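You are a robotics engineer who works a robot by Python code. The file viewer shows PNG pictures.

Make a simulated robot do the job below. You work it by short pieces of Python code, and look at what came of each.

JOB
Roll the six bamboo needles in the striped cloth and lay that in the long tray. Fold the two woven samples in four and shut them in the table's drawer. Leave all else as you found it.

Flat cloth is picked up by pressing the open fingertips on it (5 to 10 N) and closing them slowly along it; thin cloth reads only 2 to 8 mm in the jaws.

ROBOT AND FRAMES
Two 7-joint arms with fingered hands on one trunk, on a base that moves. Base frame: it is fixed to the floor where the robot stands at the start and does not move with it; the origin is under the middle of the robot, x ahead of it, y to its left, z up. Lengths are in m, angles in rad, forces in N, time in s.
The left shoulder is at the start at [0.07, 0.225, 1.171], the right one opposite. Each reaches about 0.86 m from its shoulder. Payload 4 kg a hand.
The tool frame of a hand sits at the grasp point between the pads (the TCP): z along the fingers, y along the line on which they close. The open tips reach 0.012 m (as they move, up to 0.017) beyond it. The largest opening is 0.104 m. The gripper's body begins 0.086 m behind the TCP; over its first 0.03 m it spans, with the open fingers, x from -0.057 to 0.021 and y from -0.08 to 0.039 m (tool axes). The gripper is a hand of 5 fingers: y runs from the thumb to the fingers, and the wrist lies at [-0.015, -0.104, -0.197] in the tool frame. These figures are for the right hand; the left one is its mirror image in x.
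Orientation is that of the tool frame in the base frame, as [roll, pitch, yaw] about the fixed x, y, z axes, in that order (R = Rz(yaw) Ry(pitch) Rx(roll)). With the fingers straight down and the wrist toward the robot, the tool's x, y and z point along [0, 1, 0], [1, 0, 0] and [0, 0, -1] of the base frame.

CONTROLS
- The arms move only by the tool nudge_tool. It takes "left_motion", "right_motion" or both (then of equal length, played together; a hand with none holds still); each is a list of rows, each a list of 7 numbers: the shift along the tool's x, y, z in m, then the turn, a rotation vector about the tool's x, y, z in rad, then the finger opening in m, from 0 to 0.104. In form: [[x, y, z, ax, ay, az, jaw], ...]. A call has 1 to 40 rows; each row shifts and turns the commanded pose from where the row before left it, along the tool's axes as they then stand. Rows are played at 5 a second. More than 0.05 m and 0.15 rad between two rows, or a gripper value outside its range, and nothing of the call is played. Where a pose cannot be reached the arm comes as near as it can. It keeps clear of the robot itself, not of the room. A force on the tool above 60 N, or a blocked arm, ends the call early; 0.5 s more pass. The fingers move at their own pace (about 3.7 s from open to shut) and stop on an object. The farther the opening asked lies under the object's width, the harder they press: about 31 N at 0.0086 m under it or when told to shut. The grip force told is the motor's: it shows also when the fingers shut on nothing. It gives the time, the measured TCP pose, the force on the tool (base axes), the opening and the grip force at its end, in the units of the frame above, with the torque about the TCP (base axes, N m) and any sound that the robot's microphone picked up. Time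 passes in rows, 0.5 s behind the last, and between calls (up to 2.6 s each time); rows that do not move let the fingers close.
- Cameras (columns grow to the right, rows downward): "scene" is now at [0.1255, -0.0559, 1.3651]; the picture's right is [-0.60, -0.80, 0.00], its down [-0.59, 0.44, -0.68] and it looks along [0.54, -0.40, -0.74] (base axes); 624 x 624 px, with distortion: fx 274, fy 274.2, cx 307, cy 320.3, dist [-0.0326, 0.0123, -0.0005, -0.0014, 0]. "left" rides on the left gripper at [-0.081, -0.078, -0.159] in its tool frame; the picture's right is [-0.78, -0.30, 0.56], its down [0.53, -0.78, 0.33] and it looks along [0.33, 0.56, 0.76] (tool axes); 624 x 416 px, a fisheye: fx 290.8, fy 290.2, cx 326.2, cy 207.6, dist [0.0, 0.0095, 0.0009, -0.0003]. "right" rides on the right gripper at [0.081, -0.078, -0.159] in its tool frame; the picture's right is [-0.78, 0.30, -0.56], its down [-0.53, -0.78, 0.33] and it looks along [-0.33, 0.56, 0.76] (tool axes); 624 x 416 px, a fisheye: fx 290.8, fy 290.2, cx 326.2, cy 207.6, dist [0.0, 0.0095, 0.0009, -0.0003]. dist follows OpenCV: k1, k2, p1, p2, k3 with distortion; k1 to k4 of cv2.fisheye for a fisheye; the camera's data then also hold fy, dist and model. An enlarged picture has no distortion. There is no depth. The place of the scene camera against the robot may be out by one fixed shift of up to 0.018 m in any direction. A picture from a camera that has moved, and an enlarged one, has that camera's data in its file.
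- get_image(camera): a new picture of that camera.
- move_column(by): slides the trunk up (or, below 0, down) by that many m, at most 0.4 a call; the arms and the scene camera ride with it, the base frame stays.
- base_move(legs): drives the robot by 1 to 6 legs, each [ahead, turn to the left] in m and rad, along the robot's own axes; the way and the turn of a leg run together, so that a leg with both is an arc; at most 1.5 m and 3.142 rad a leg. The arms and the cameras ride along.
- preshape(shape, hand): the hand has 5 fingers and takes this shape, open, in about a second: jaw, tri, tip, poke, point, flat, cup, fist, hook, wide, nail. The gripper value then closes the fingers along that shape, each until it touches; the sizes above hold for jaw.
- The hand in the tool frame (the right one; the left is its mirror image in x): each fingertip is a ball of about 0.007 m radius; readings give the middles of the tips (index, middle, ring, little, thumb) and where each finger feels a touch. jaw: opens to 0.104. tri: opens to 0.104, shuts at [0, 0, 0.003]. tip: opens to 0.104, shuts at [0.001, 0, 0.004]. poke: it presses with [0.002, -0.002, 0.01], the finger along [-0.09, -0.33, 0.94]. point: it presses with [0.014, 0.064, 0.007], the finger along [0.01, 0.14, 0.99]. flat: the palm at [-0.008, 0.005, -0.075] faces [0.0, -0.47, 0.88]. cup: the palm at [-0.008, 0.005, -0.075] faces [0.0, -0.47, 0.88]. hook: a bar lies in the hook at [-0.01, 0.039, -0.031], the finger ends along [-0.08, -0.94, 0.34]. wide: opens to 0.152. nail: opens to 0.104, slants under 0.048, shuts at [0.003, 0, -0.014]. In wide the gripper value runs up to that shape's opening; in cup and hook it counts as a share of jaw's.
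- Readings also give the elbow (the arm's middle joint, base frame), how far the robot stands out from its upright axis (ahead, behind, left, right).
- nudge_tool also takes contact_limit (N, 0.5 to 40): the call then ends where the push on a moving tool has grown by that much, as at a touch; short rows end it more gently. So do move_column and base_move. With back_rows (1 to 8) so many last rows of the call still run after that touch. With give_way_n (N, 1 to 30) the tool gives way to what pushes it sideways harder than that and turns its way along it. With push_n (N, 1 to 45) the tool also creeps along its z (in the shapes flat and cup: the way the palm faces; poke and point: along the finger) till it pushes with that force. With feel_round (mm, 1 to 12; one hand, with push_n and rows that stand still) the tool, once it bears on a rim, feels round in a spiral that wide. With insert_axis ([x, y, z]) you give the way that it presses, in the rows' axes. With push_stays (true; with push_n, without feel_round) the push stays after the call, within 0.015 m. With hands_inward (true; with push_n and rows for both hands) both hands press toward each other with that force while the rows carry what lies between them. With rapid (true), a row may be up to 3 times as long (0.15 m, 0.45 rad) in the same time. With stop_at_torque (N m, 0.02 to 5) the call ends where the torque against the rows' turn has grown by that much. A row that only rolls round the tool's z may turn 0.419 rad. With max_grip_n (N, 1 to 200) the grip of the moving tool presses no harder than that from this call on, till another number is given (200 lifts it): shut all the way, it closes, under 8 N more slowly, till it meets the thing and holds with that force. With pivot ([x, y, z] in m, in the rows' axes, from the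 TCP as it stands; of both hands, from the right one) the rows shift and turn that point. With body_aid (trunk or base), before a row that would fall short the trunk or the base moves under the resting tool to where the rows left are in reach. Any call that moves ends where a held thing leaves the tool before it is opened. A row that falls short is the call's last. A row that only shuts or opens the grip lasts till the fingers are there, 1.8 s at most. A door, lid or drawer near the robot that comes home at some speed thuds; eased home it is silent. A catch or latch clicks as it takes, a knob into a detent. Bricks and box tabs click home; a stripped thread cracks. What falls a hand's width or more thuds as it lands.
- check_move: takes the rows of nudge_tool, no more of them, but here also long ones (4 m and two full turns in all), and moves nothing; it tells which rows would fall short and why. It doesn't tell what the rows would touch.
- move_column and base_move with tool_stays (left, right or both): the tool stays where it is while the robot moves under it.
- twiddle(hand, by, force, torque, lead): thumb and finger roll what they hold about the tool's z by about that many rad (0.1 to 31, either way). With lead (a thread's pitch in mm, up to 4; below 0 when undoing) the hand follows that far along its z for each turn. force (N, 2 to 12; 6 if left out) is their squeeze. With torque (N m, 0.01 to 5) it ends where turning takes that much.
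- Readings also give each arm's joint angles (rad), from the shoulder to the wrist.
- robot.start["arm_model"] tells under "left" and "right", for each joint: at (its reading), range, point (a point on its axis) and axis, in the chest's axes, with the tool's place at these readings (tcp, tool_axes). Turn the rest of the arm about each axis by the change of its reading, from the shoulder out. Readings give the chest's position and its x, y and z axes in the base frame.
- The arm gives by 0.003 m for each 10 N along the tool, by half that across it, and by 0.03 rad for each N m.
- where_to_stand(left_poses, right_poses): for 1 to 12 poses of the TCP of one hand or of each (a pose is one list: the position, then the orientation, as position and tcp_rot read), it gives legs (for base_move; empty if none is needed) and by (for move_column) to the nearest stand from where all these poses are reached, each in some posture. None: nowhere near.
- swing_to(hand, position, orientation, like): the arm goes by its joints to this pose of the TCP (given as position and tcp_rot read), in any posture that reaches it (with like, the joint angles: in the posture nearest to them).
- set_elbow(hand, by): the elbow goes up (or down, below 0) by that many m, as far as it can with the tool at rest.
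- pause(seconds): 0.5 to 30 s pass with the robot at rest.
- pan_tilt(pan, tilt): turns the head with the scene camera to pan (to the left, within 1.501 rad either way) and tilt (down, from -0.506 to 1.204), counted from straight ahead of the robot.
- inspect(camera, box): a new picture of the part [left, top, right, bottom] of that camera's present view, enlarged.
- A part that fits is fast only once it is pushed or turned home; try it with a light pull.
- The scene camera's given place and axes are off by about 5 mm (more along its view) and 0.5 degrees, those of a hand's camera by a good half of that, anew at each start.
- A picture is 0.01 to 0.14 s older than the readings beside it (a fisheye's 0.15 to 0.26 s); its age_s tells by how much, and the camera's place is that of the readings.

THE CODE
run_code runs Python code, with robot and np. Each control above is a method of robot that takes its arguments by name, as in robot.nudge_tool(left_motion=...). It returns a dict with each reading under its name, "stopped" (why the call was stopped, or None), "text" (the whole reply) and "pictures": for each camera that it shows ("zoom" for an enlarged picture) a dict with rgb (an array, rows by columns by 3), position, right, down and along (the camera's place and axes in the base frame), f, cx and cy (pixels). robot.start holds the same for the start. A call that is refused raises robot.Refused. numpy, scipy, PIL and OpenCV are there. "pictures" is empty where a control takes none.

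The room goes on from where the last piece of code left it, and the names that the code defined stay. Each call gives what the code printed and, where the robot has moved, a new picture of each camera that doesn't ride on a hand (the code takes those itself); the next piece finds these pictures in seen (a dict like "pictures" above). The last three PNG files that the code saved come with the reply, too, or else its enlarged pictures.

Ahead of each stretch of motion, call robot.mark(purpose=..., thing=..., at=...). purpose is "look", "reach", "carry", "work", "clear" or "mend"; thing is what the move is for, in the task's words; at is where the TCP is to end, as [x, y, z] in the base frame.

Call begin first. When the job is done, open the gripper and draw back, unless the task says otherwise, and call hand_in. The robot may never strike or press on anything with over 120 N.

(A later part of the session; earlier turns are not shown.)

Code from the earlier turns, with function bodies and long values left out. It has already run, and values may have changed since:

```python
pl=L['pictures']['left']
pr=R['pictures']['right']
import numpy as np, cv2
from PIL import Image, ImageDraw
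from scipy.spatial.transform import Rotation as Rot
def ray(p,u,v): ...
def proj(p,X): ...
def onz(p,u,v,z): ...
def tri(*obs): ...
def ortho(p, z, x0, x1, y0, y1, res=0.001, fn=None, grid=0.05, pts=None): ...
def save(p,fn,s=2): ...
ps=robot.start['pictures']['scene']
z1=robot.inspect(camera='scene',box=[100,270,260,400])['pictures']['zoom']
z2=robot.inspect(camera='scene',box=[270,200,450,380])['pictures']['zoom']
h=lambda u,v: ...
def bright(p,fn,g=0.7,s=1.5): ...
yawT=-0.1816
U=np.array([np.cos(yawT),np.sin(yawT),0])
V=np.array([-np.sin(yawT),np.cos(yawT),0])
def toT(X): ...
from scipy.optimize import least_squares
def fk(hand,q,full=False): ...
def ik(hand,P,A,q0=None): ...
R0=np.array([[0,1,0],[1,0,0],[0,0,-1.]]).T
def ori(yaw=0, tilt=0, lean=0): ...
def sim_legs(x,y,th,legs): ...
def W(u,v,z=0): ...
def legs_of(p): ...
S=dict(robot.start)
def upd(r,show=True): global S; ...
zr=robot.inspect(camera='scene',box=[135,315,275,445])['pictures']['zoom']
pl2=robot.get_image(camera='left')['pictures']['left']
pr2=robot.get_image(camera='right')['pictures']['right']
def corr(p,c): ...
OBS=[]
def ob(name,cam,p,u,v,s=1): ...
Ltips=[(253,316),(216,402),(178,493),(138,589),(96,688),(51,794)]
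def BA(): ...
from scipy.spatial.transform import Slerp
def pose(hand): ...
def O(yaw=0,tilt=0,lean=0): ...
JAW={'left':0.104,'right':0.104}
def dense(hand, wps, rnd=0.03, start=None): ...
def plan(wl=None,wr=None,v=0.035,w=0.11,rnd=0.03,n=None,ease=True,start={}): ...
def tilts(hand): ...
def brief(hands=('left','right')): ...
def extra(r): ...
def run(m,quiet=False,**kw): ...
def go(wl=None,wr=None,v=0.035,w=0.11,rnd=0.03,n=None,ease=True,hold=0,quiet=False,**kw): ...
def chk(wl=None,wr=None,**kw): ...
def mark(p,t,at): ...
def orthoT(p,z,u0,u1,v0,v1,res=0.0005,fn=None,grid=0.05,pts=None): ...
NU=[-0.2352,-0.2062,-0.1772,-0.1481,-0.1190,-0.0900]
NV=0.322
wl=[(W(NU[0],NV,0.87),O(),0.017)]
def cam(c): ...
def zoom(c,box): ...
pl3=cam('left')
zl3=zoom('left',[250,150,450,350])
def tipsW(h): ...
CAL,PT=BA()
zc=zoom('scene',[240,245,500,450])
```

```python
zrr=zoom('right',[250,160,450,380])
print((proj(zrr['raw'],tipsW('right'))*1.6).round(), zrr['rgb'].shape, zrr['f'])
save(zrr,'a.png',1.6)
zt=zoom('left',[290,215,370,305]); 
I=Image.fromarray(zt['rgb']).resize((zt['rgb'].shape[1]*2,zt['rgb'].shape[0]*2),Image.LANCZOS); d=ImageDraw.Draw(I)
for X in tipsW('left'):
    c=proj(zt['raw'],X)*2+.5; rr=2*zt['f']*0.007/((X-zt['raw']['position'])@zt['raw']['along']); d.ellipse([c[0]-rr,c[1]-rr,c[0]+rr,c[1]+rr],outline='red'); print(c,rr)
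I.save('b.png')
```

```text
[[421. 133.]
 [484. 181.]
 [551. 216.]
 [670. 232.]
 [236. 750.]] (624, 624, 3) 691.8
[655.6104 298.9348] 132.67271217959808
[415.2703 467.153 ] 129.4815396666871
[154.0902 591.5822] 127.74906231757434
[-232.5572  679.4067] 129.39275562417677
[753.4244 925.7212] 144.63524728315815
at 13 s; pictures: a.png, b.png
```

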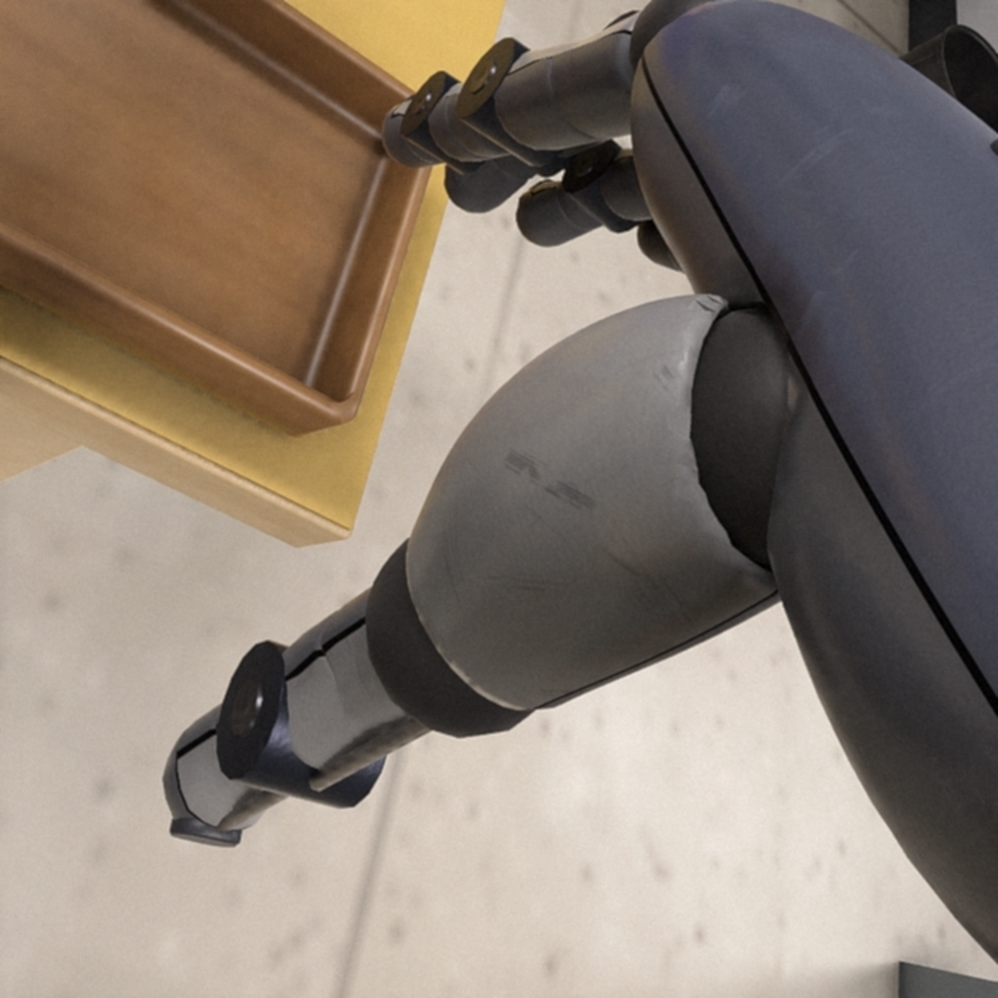

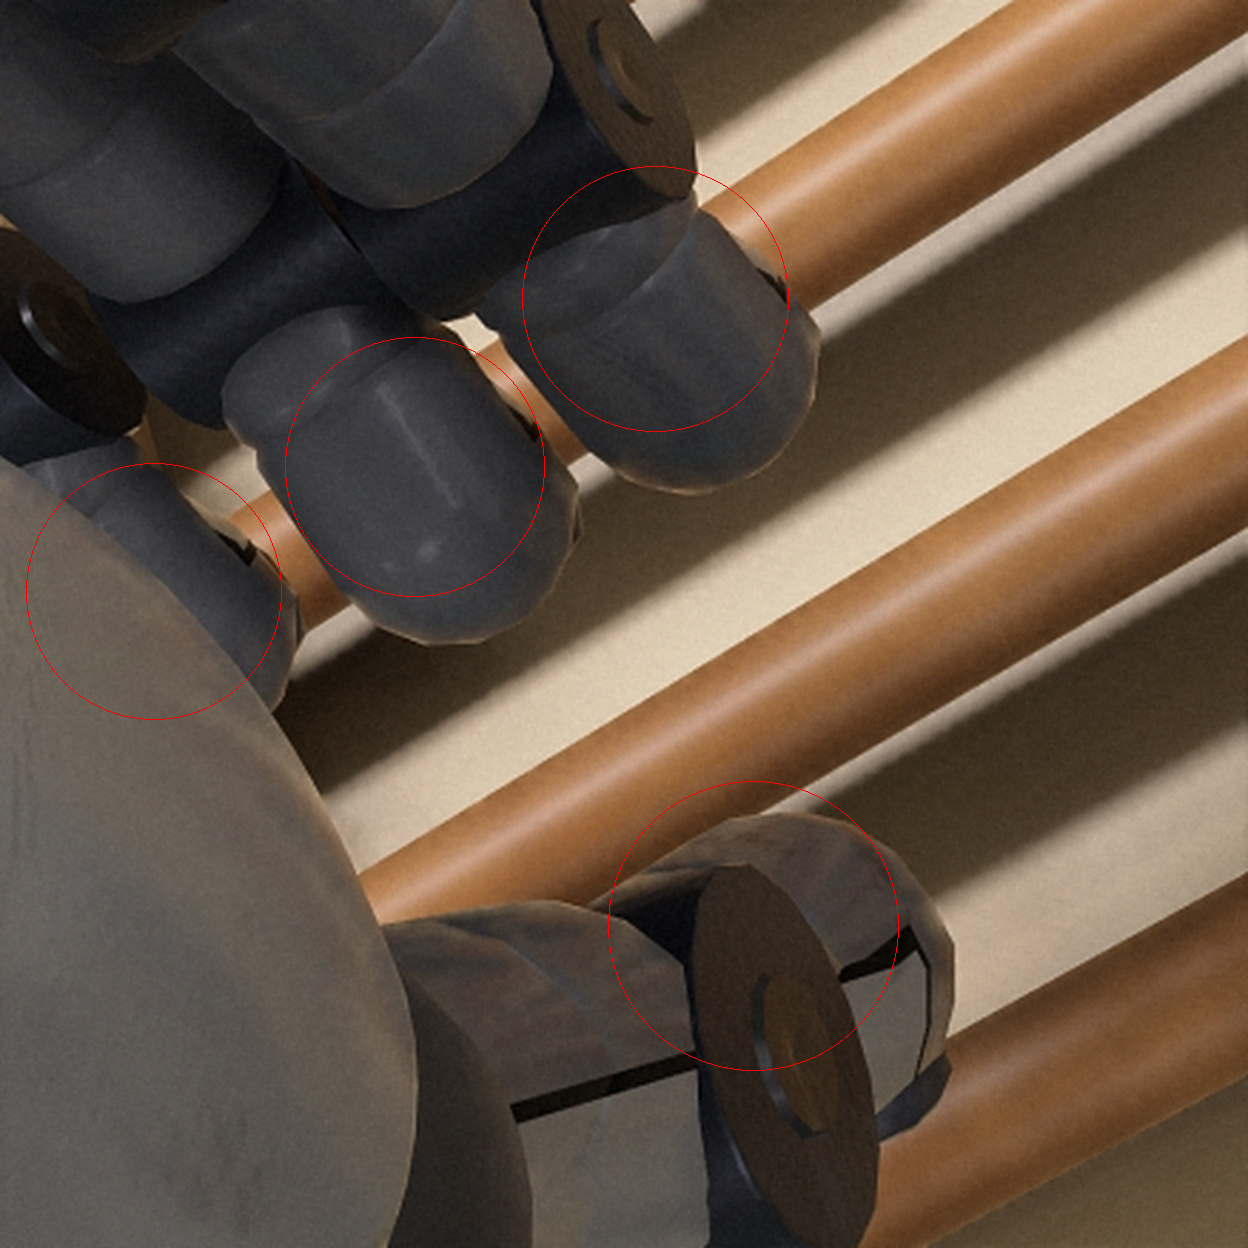

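```python
KN=[]
for X,q in zip(tipsW('left')[[0,1,4]],[(675,335),(435,497),(785,955)]): KN.append(('left',zt['raw'],X,np.array(q)/2,zt['f']*0.0012/0.2))
for X,q in zip(tipsW('right')[[0,1,2,4]],[(415,137),(478,181),(548,217),(220,770)]): KN.append(('right',zrr['raw'],X,np.array(q)/1.6,zrr['f']*0.0012/0.2))
def BA():
    names=sorted({o[0] for o in OBS}); cams=['scene','left','right']
    X0=np.array([tri(*[(o[2],o[3],o[4]) for o in OBS if o[0]==n])[0] for n in names])
    pri={'scene':np.array([.01,.01,.012,.009,.009,.009]),'left':np.array([.003]*3+[.005]*3),'right':np.array([.003]*3+[.005]*3)}
    pre=[any(np.allclose(o[2]['position'],q['position']) for q in (ps,pl,pr)) for o in OBS]
    def f(x):
        cs={c:x[6*i:6*i+6] for i,c in enumerate(cams)}; X=x[21:].reshape(-1,3); r=[]; b=x[18:21]
        Xp=Rot.from_euler('z',b[2]).apply(X)+[b[0],b[1],0]
        for (n,c,p,u,v),e in zip(OBS,pre):
            r+=list((proj(corr(p,cs[c]),(Xp if e else X)[names.index(n)])-[u,v])/(1.0 if p.get('model') is None else 0.7))
        for c,p,Xk,q,sg in KN: r+=list((proj(corr(p,cs[c]),Xk)-q)/sg)
        for c in cams: r+=list(cs[c]/pri[c])
        r+=list(b/0.004)
        return np.array(r)
    s=least_squares(f,np.r_[np.zeros(21),X0.ravel()],loss='soft_l1',f_scale=2)
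    CAL={c:s.x[6*i:6*i+6] for i,c in enumerate(cams)}; X=dict(zip(names,s.x[21:].reshape(-1,3)))
    r=f(s.x)[:2*len(OBS)].reshape(-1,2); print('base',s.x[18:21],'kn',f(s.x)[2*len(OBS):2*len(OBS)+2*len(KN)].round(1))
    print('rms',np.sqrt((r**2).mean()),[(o[0],o[1],x.round(1)) for o,x in zip(OBS,r) if np.abs(x).max()>2.5])
    return CAL,X
OBS=[o for o in OBS if not(o[0]=='sNR' and o[1]=='right' and np.allclose(o[2]['position'],pr['position']))]
CAL,PT=BA(); print(CAL)
for n in PT: print(n,toT(PT[n]))
```

```text
base [ 0.001   0.0029 -0.0016] kn [ 0.5  0.8 -0.1  1.4  0.3  2.7  0.3 -0.4  0.5  0.3  0.3  0.3 -0.   0.4]
rms 0.5752527994411162 []
{'scene': array([-0.01  ,  0.0124, -0.0068,  0.0097,  0.0155,  0.0009]), 'left': array([-0.002 , -0.0001,  0.0095,  0.0085,  0.0032, -0.0027]), 'right': array([ 0.0016,  0.0001,  0.0057,  0.0028, -0.0023, -0.0027])}
L0 [-0.0966  0.4515  0.8113]
L1 [-0.1256  0.452   0.811 ]
L5 [-0.2416  0.4536  0.8085]
R0 [-0.095   0.2022  0.8103]
R1 [-0.1249  0.202   0.8107]
R2 [-0.1535  0.2021  0.8099]
R3 [-0.1829  0.2019  0.8106]
R4 [-0.212   0.2022  0.8099]
R5 [-0.2412  0.2017  0.8087]
pFL [ 0.2575 -0.1672  0.7982]
pFR [ 0.2443 -0.4118  0.8045]
pNL [-0.0436 -0.1642  0.7971]
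pNR [-0.0416 -0.4166  0.7976]
rackNR [-0.2642  0.2373  0.7943]
sFR [ 0.2519 -0.1364  0.7969]
sNL [-0.1426  0.2118  0.7929]
sNR [-0.1466 -0.1275  0.796 ]
tFL [0.2683 0.4305 0.7987]
tFR [ 0.2745 -0.4381  0.7996]
tNL [-0.2921  0.4358  0.7889]
tNR [-0.2935 -0.4437  0.7961]
trFL [-0.1802 -0.0044  0.8174]
trNR [-0.2762 -0.4207  0.8198]
at 13 s; pictures: none, as the robot has not moved
```

```python
go([(W(-0.2385,NV,0.838),O(),0.017)],v=0.02)
pl4=cam('left'); save(pl4,'l.png')
zl4=zoom('left',[250,150,450,350]); save(zl4,'a.png',1.6)
zl4b=zoom('left',[400,60,580,240]); save(zl4b,'b.png',1.6)
```

```text
| left joints allow a turn about the tool's z of: [0.698, -1.571]
left T [-0.2382  0.3217  0.8377] yaw,tilt,lean [ 0.002 -0.004 -0.002] w 0.0164 grip 0.0 F [-0.4, 0.0, 0.4]
at 14 s; pictures: scene, l.png, a.png, b.png
```

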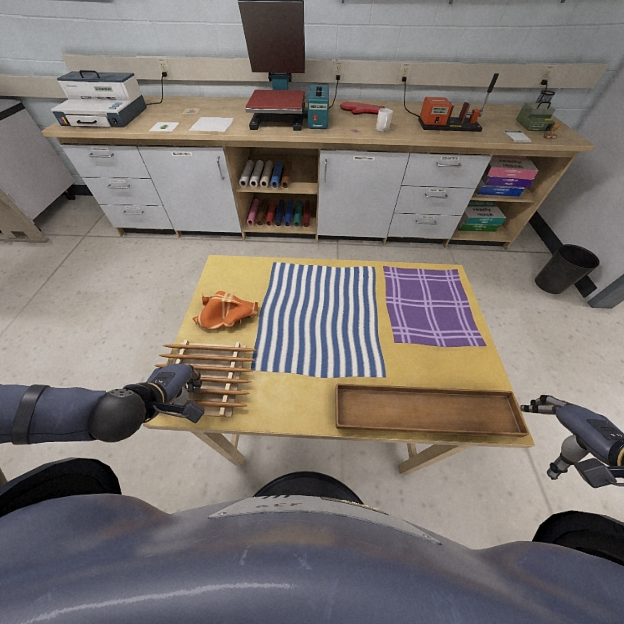

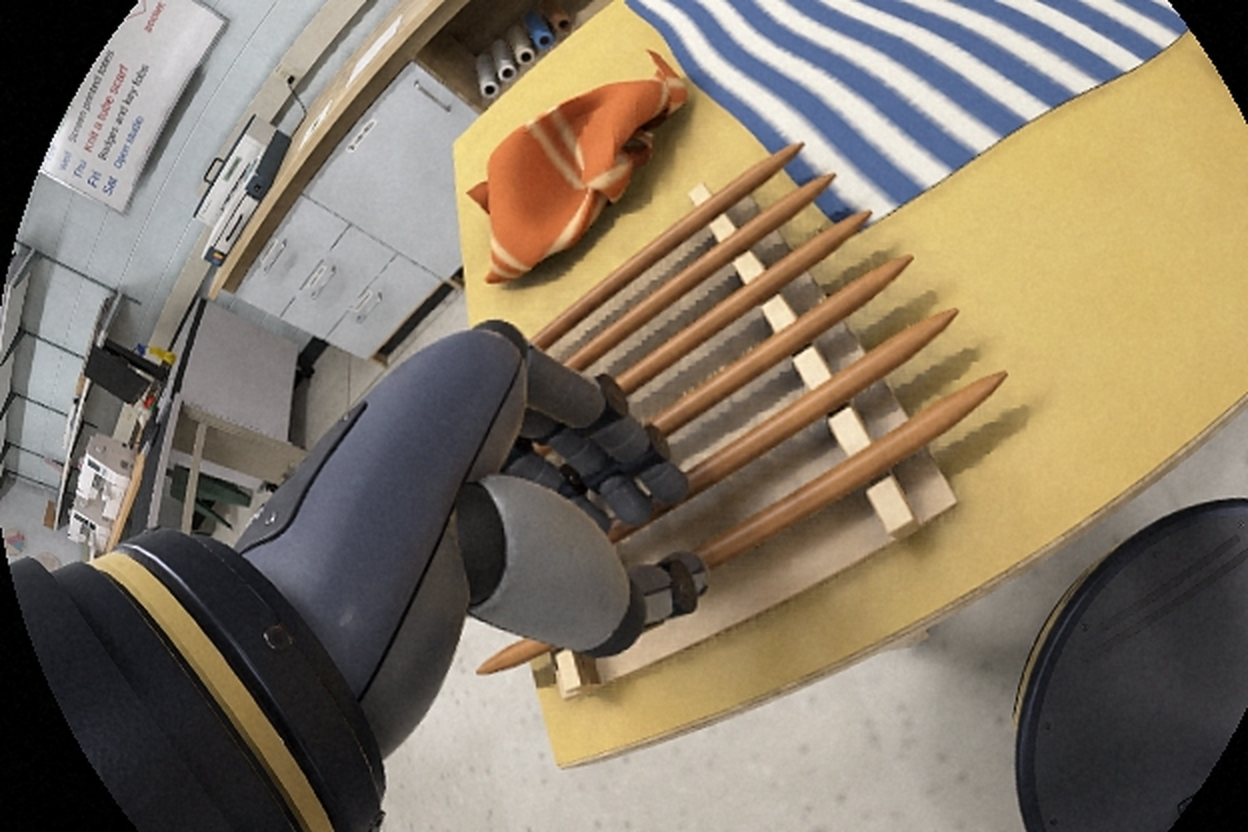

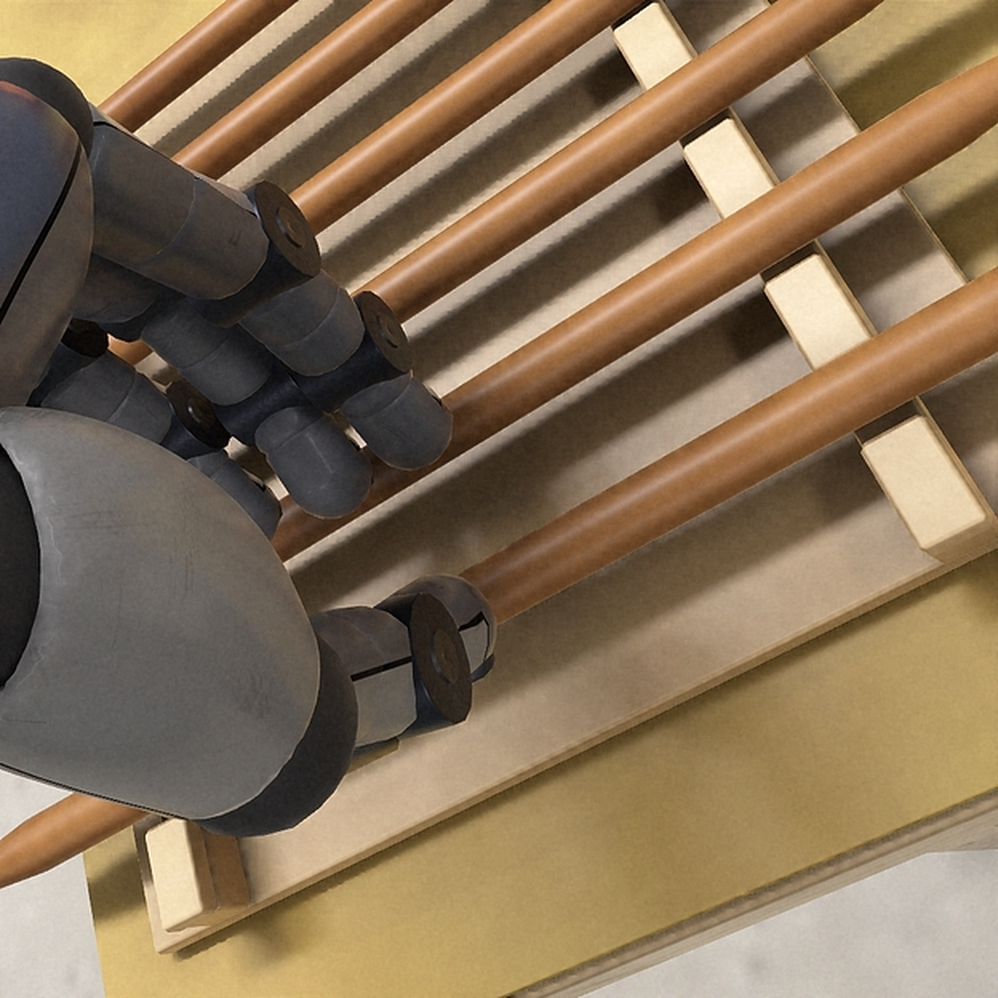

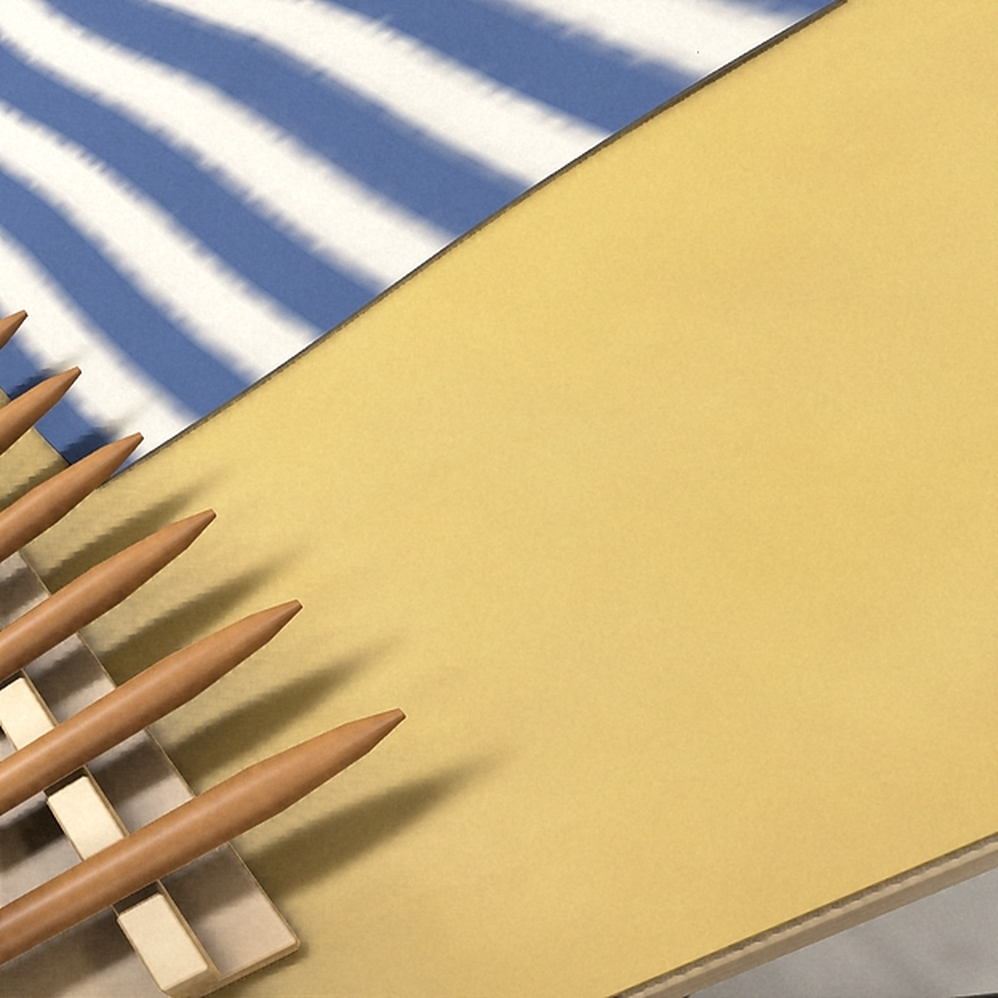

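```python
for i,q in enumerate([(26,313),(80,370),(142,436),(214,512),(301,603),(404,713)]): ob('R%d'%i,'left',zl4b['raw'],*q,1.6)
ob('L5','left',pl4['raw'],477,671,2); ob('rackNR','left',zl4b['raw'],298,941,1.6); ob('tFL','left',pl4['raw'],453,144,2); ob('tNL','left',pl4['raw'],560,767,2)
for n,a3,a4 in [('b1',(929,500),(861,452)),('b2',(835,348),(764,284)),('b3',(755,222),(682,149)),('b4',(683,109),(613,29)),('b5',(266,843),(145,831))]:
    print(n,[toT(tri((corr(zl3['raw'],c),a3[0]/1.6,a3[1]/1.6),(corr(zl4['raw'],c),a4[0]/1.6,a4[1]/1.6))[0]) for c in (np.zeros(6),CAL['left'])])
    ob(n,'left',zl3['raw'],*a3,1.6); ob(n,'left',zl4['raw'],*a4,1.6)
for n,q in [('b1',(767,861)),('b2',(793,752)),('b3',(818,649)),('b4',(840,551)),('b5',(238,833))]: ob(n,'scene',zr,*q,2)
def BA():
    names=sorted({o[0] for o in OBS}); cams=['scene','left','right']
    X0=np.array([tri(*[(o[2],o[3],o[4]) for o in OBS if o[0]==n])[0] for n in names])
    pri={'scene':np.array([.01,.01,.012,.009,.009,.009]),'left':np.array([.003,.003,.005]+[.005]*3),'right':np.array([.003,.003,.005]+[.005]*3)}
    pre=[any(np.allclose(o[2]['position'],q['position']) for q in (ps,pl,pr)) for o in OBS]
    g1=[i for i,n in enumerate(names) if n[0] in 'RL']; g2=[i for i,n in enumerate(names) if n[0] in 'spt' and n[:2]!='tr']; g3=[i for i,n in enumerate(names) if n[0]=='b']
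    def f(x):
        cs={c:x[6*i:6*i+6] for i,c in enumerate(cams)}; X=x[21:].reshape(-1,3); r=[]; b=x[18:21]
        Xp=Rot.from_euler('z',b[2]).apply(X)+[b[0],b[1],0]
        for (n,c,p,u,v),e in zip(OBS,pre):
            r+=list((proj(corr(p,cs[c]),(Xp if e else X)[names.index(n)])-[u,v])/(1.0 if p.get('model') is None else 0.7))
        for c,p,Xk,q,sg in KN: r+=list((proj(corr(p,cs[c]),Xk)-q)/sg)
        for c in cams: r+=list(cs[c]/pri[c])
        r+=list(b/0.004)
        for g,sg in ((g1,.0004),(g2,.0008),(g3,.0004)): r+=list((X[g,2]-X[g,2].mean())/sg)
        return np.array(r)
    s=least_squares(f,np.r_[np.zeros(21),X0.ravel()],loss='soft_l1',f_scale=2)
    CAL={c:s.x[6*i:6*i+6] for i,c in enumerate(cams)}; X=dict(zip(names,s.x[21:].reshape(-1,3)))
    r=f(s.x)[:2*len(OBS)].reshape(-1,2); print('base',s.x[18:21],'kn',f(s.x)[2*len(OBS):2*len(OBS)+2*len(KN)].round(1))
    print('rms',np.sqrt((r**2).mean()),[(o[0],o[1],x.round(1)) for o,x in zip(OBS,r) if np.abs(x).max()>2.5])
    return CAL,X
CAL,PT=BA(); print(CAL)
for n in PT: print(n,toT(PT[n]))
```

```text
b1 [array([-0.2561,  0.2591,  0.813 ]), array([-0.2488,  0.2624,  0.8067])]
b2 [array([-0.2257,  0.2589,  0.8124]), array([-0.2182,  0.262 ,  0.8062])]
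b3 [array([-0.1963,  0.2591,  0.8123]), array([-0.1888,  0.2621,  0.8063])]
b4 [array([-0.1637,  0.2593,  0.8089]), array([-0.1562,  0.2622,  0.8032])]
b5 [array([-0.256 ,  0.3997,  0.8145]), array([-0.2487,  0.4017,  0.8091])]
base [ 0.0008  0.003  -0.0022] kn [ 0.3  1.6 -0.3  2.2  0.1  3.7  0.5 -0.6  0.8  0.2  0.6  0.2  0.   0.9]
rms 0.8431604059673542 [('sNL', 'left', array([-2.9,  0.8])), ('b1', 'left', array([-1.8,  2.8])), ('b1', 'left', array([ 1.5, -2.8])), ('b2', 'left', array([-1.4,  2.8])), ('b4', 'left', array([-0.1,  2.6]))]
{'scene': array([-0.0104,  0.0105, -0.0056,  0.0065,  0.0164,  0.0018]), 'left': array([-0.0017, -0.0023,  0.0092,  0.0025,  0.0031,  0.0001]), 'right': array([ 0.0018, -0.0007,  0.0069, -0.0018, -0.0041, -0.0024])}
L0 [-0.096   0.4513  0.8106]
L1 [-0.1251  0.4516  0.8106]
L5 [-0.2417  0.4519  0.8106]
R0 [-0.0957  0.202   0.8105]
R1 [-0.1251  0.2019  0.8106]
R2 [-0.1541  0.2019  0.8106]
R3 [-0.183   0.2018  0.8107]
R4 [-0.2123  0.2018  0.8107]
R5 [-0.2414  0.2015  0.8104]
b1 [-0.2496  0.2613  0.8112]
b2 [-0.2201  0.261   0.8113]
b3 [-0.1913  0.261   0.8112]
b4 [-0.1621  0.261   0.8113]
b5 [-0.2489  0.3999  0.8113]
pFL [ 0.2595 -0.1679  0.7946]
pFR [ 0.255  -0.4173  0.7951]
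pNL [-0.0426 -0.1648  0.7946]
pNR [-0.0406 -0.4178  0.7947]
rackNR [-0.2641  0.237   0.7948]
sFR [ 0.252  -0.1364  0.7946]
sNL [-0.1438  0.2116  0.7943]
sNR [-0.1463 -0.1279  0.7946]
tFL [0.2723 0.4314 0.7947]
tFR [ 0.2779 -0.4404  0.7946]
tNL [-0.2928  0.4321  0.794 ]
tNR [-0.2931 -0.4441  0.7945]
trFL [-0.18   -0.0045  0.8164]
trNR [-0.2753 -0.4216  0.8173]
at 14 s; pictures: none, as the robot has not moved
```

```python
mark('reach','bamboo needle',W(-0.2412,NV,0.811))
r=go([(W(-0.2412,NV,0.828),O(),0.017),(W(-0.2412,NV,0.805),O(),0.017)],v=0.003,rnd=0.004,ease=False,contact_limit=5)
print(S['left_fingertips'])
zl5=zoom('left',[250,150,450,350]); save(zl5,'a.png',1.6)
zs=zoom('scene',[135,335,255,445]); save(zs,'b.png',1.6)
```

```text
STOPPED: stopped in row 6 (left hand): the force on the tool changed by as much as was asked; the commanded pose now lies on the row's line, as far along as the tool got
  | left_touch: [[-0.0058, 0.0215, 0.0072], [0.0112, 0.0212, 0.0069], -, -, -]
  | left joints allow a turn about the tool's z of: [0.698, -1.571]
  | stopped in row 6 (left hand): the force on the tool changed by as much as was asked; the commanded pose now lies on the row's line, as far along as the tool got
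left T [-0.242   0.3221  0.8295] yaw,tilt,lean [0.002 0.002 0.007] w 0.0171 grip 0.0 F [-2.2, 0.0, 1.7]
[[-0.0063, 0.0156, 0.0032], [0.0108, 0.0146, 0.0042], [0.0265, 0.0161, 0.0002], [0.0439, 0.0174, -0.0119], [0.0, -0.016, 0.0031]]
at 16 s; pictures: scene, a.png, b.png
```

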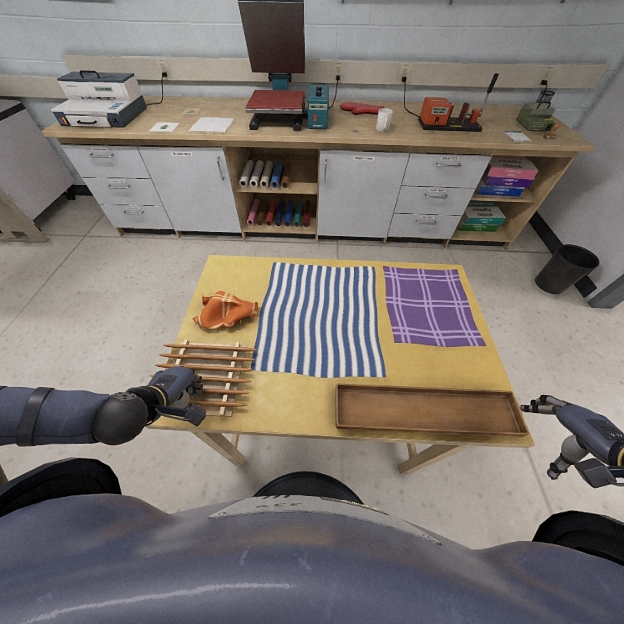

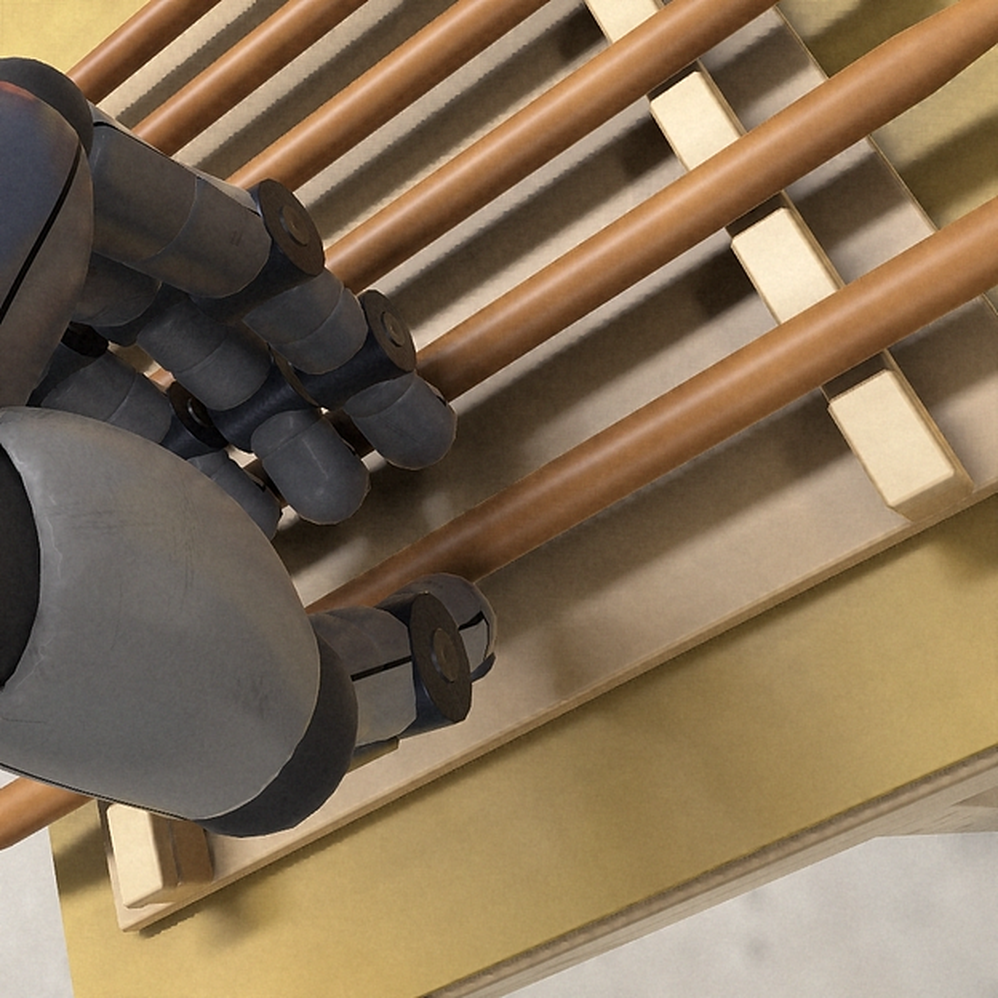

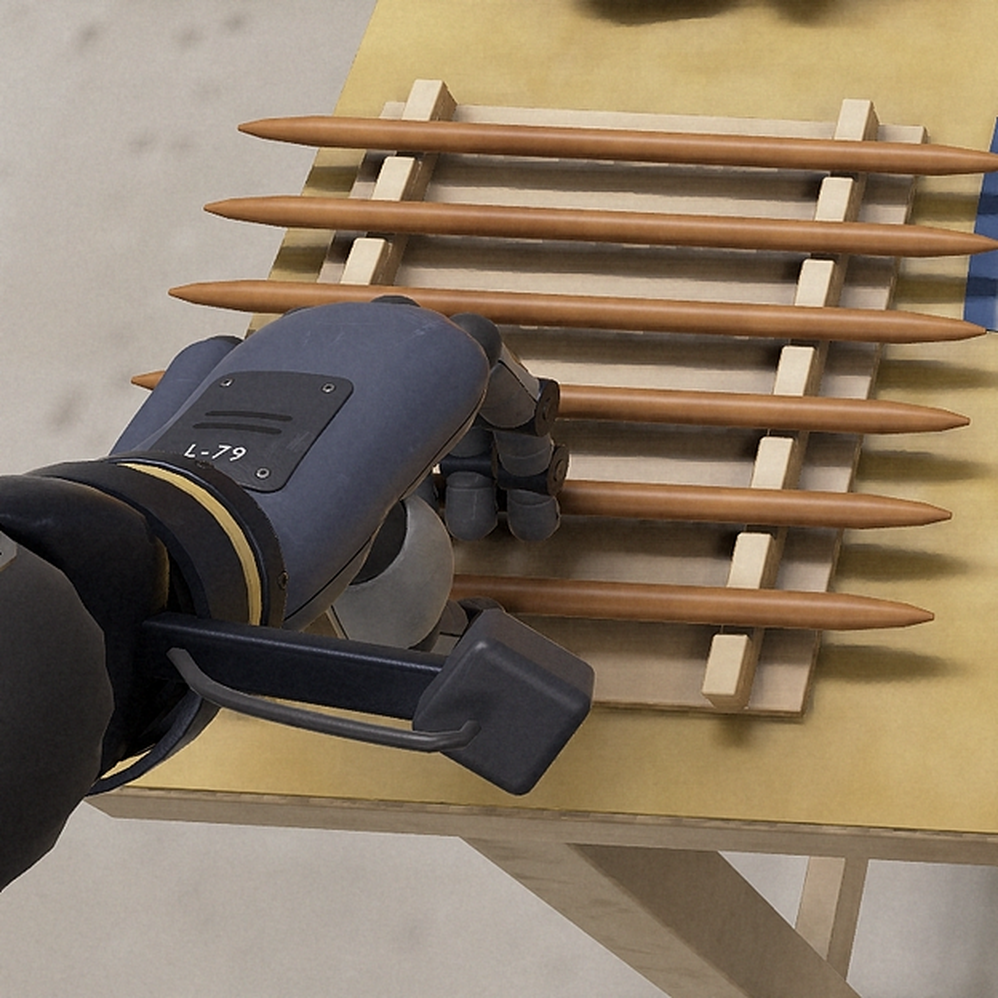

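```python
ZN=0.8195; ZT=None
def BA():
    names=sorted({o[0] for o in OBS}); cams=['scene','left','right']
    X0=np.array([tri(*[(o[2],o[3],o[4]) for o in OBS if o[0]==n])[0] for n in names])
    pri={'scene':np.array([.01,.01,.012,.009,.009,.009]),'left':np.array([.003,.003,.005]+[.005]*3),'right':np.array([.003,.003,.005]+[.005]*3)}
    pre=[any(np.allclose(o[2]['position'],q['position']) for q in (ps,pl,pr)) for o in OBS]
    g1=[i for i,n in enumerate(names) if n[0] in 'RL']; g2=[i for i,n in enumerate(names) if n[0] in 'spt' and n[:2]!='tr']; g3=[i for i,n in enumerate(names) if n[0]=='b']
    def f(x):
        cs={c:x[6*i:6*i+6] for i,c in enumerate(cams)}; X=x[21:].reshape(-1,3); r=[]; b=x[18:21]
        Xp=Rot.from_euler('z',b[2]).apply(X)+[b[0],b[1],0]
        for (n,c,p,u,v),e in zip(OBS,pre):
            r+=list((proj(corr(p,cs[c]),(Xp if e else X)[names.index(n)])-[u,v])/(1.5 if p.get('model') is None else 1.0))
        for c,p,Xk,q,sg in KN: r+=list((proj(corr(p,cs[c]),Xk)-q)/sg)
        for c in cams: r+=list(cs[c]/pri[c])
        r+=list(b/0.004)
        r+=list((X[g1,2]-ZN)/.0004)
        r+=list((X[g2,2]-(ZT or X[g2,2].mean()))/.0008)
        r+=list((X[g3,2]-X[g3,2].mean())/.0004)
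        return np.array(r)
    s=least_squares(f,np.r_[np.zeros(21),X0.ravel()],loss='soft_l1',f_scale=2)
    CAL={c:s.x[6*i:6*i+6] for i,c in enumerate(cams)}; X=dict(zip(names,s.x[21:].reshape(-1,3)))
    r=f(s.x)[:2*len(OBS)].reshape(-1,2); print('base',s.x[18:21],'kn',f(s.x)[2*len(OBS):2*len(OBS)+2*len(KN)].round(1))
    print('rms',np.sqrt((r**2).mean()),[(o[0],o[1],x.round(1)) for o,x in zip(OBS,r) if np.abs(x).max()>2.5])
    return CAL,X
CAL,PT=BA(); print(CAL)
for n in PT: print(n,toT(PT[n]))
q=corr(zl5['raw'],CAL['left'])
print('needle5 centre line',[toT(onz(q,u/1.6,v/1.6,ZN)) for u,v in [(600,480),(900,296)]],'needle4',[toT(onz(q,u/1.6,v/1.6,ZN)) for u,v in [(550,304),(800,137)]])
```

```text
base [ 0.0001  0.0034 -0.0018] kn [ 2.3  2.   2.1  2.2  2.   2.9 -0.1  0.3  0.   0.8 -0.3  0.7  0.3 -0.2]
rms 0.706873348991483 []
{'scene': array([-0.006 ,  0.0096, -0.0118,  0.0084,  0.0108,  0.0038]), 'left': array([-0.0031, -0.0042,  0.0019, -0.0004, -0.0034, -0.0005]), 'right': array([ 0.0018, -0.0005,  0.0031,  0.0031, -0.001 ,  0.0008])}
L0 [-0.0985  0.4511  0.8195]
L1 [-0.1277  0.4514  0.8195]
L5 [-0.2445  0.4504  0.8195]
R0 [-0.0989  0.2018  0.8194]
R1 [-0.1284  0.2016  0.8194]
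R2 [-0.1572  0.2015  0.8194]
R3 [-0.1859  0.2013  0.8195]
R4 [-0.215   0.2012  0.8195]
R5 [-0.2438  0.2008  0.8193]
b1 [-0.2516  0.2603  0.8184]
b2 [-0.2221  0.2601  0.8184]
b3 [-0.1933  0.2603  0.8184]
b4 [-0.1639  0.2603  0.8184]
b5 [-0.2512  0.3995  0.8185]
pFL [ 0.2594 -0.1672  0.8012]
pFR [ 0.2546 -0.4163  0.8015]
pNL [-0.0442 -0.1644  0.8011]
pNR [-0.0422 -0.4164  0.8011]
rackNR [-0.2662  0.236   0.803 ]
sFR [ 0.2518 -0.1355  0.8012]
sNL [-0.1457  0.2117  0.8014]
sNR [-0.148  -0.1279  0.801 ]
tFL [0.2755 0.4342 0.8013]
tFR [ 0.2773 -0.4394  0.8012]
tNL [-0.2951  0.4319  0.801 ]
tNR [-0.2952 -0.441   0.8012]
trFL [-0.1817 -0.0045  0.8227]
trNR [-0.2778 -0.4186  0.8243]
needle5 centre line [array([-0.2446,  0.2943,  0.8195]), array([-0.2431,  0.2453,  0.8195])] needle4 [array([-0.2149,  0.2898,  0.8195]), array([-0.2139,  0.2446,  0.8195])]
at 16 s; pictures: none, as the robot has not moved
```

```python
NU=[-0.2445,-0.2153,-0.1862,-0.1572,-0.1282,-0.0990]
go([(W(NU[0]-0.001,NV,0.827),O(),0.014),(W(NU[0]-0.0005,NV,0.8205),O(),0.014)],v=0.004,rnd=0.003,ease=False,contact_limit=6)
def grip(jl=None,jr=None,n=1,**kw):
    m={}
    if jl is not None: m['left_motion']=[[0,0,0,0,0,0,float(jl)]]*n
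    if jr is not None: m['right_motion']=[[0,0,0,0,0,0,float(jr)]]*n
    return run(m,**kw)
grip(0.0,max_grip_n=10)
print(S['left_fingertips'])
zl5=zoom('left',[250,150,450,350]); save(zl5,'a.png',1.6)
```

```text
STOPPED: stopped in row 3 (left hand): the force on the tool changed by as much as was asked; the commanded pose now lies on the row's line, as far along as the tool got
  | left_touch: [-, [0.0108, 0.0255, 0.0029], -, -, -]
  | left joints allow a turn about the tool's z of: [0.698, -1.571]
  | stopped in row 3 (left hand): the force on the tool changed by as much as was asked; the commanded pose now lies on the row's line, as far along as the tool got
left T [-0.2449  0.3224  0.8249] yaw,tilt,lean [ 0.002 -0.002  0.   ] w 0.0136 grip 0.0 F [-0.5, 0.4, 2.4]
  | left_mean force: [0.7, -0.09, 2.33]
  | left_touch: [[-0.0055, 0.0014, 0.0055], [0.0118, 0.0024, 0.0047], [0.0281, 0.0021, 0.0037], -, [0.0001, -0.0044, 0.005]]
  | right_mean force: [-0.72, -0.82, -0.14]
  | left joints allow a turn about the tool's z of: [0.698, -1.571]
left T [-0.2446  0.322   0.8246] yaw,tilt,lean [-0.     0.002  0.   ] w 0.0035 grip 9.9 F [1.1, 0.0, 2.5]
[[-0.0057, 0.0071, 0.0035], [0.0114, 0.008, 0.004], [0.0284, 0.0068, 0.0009], [0.0428, 0.0059, -0.0117], [0.0008, -0.0101, 0.0027]]
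at 19 s; pictures: scene, a.png
```

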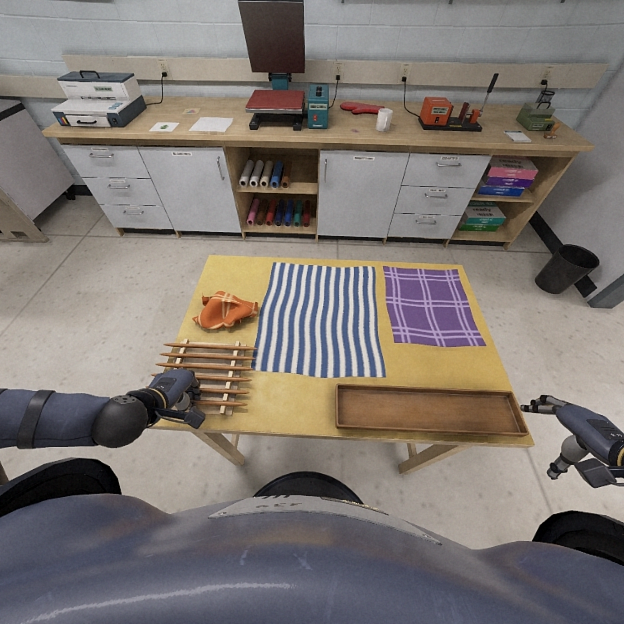

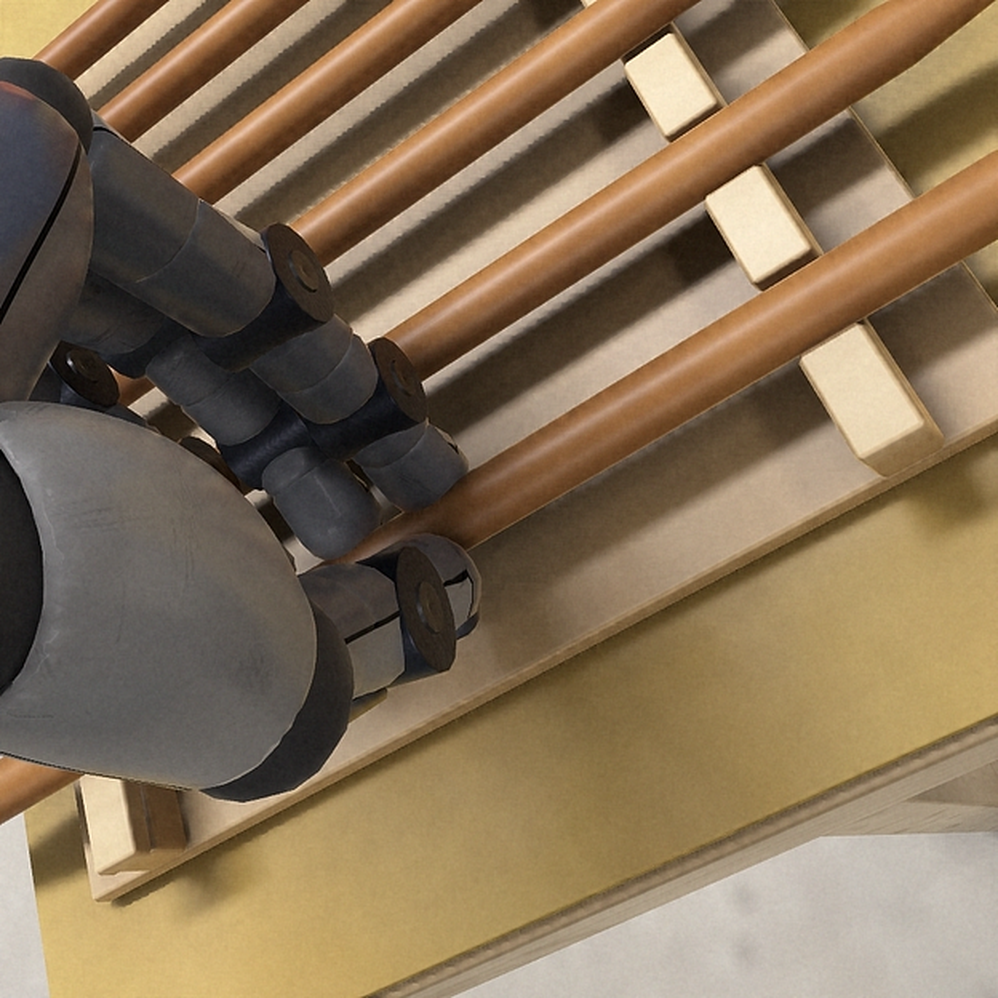

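```python
CV=0.040
mark('carry','bamboo needle',W(-0.003,CV-0.004,0.814))
go([(W(NU[0],NV,0.865),O(),0),(W(-0.003,CV-0.004,0.86),O(),0),(W(-0.003,CV-0.004,0.828),O(),0)],v=0.03,rnd=0.03)
print(S['left_fingertips'])
zl5=zoom('left',[250,150,450,350]); save(zl5,'a.png',1.6)
zs=zoom('scene',[135,315,275,445]); save(zs,'b.png',2)
```

```text
STOPPED: stopped in row 4 (left hand): the held thing left the tool; the commanded pose is now the measured one
  | left joints allow a turn about the tool's z of: [0.698, -1.396]
  | stopped in row 4 (left hand): the held thing left the tool; the commanded pose is now the measured one
left T [-0.2253  0.2999  0.8634] yaw,tilt,lean [0.002 0.006 0.   ] w 0.0 grip 5.3 F [-0.5, 0.3, -0.1]
[[-0.0062, 0.004, 0.0052], [0.0104, 0.0035, 0.004], [0.0274, 0.0025, 0.0004], [0.0425, 0.0059, -0.0118], [0.001, -0.006, 0.003]]
at 20 s; pictures: scene, a.png, b.png
```

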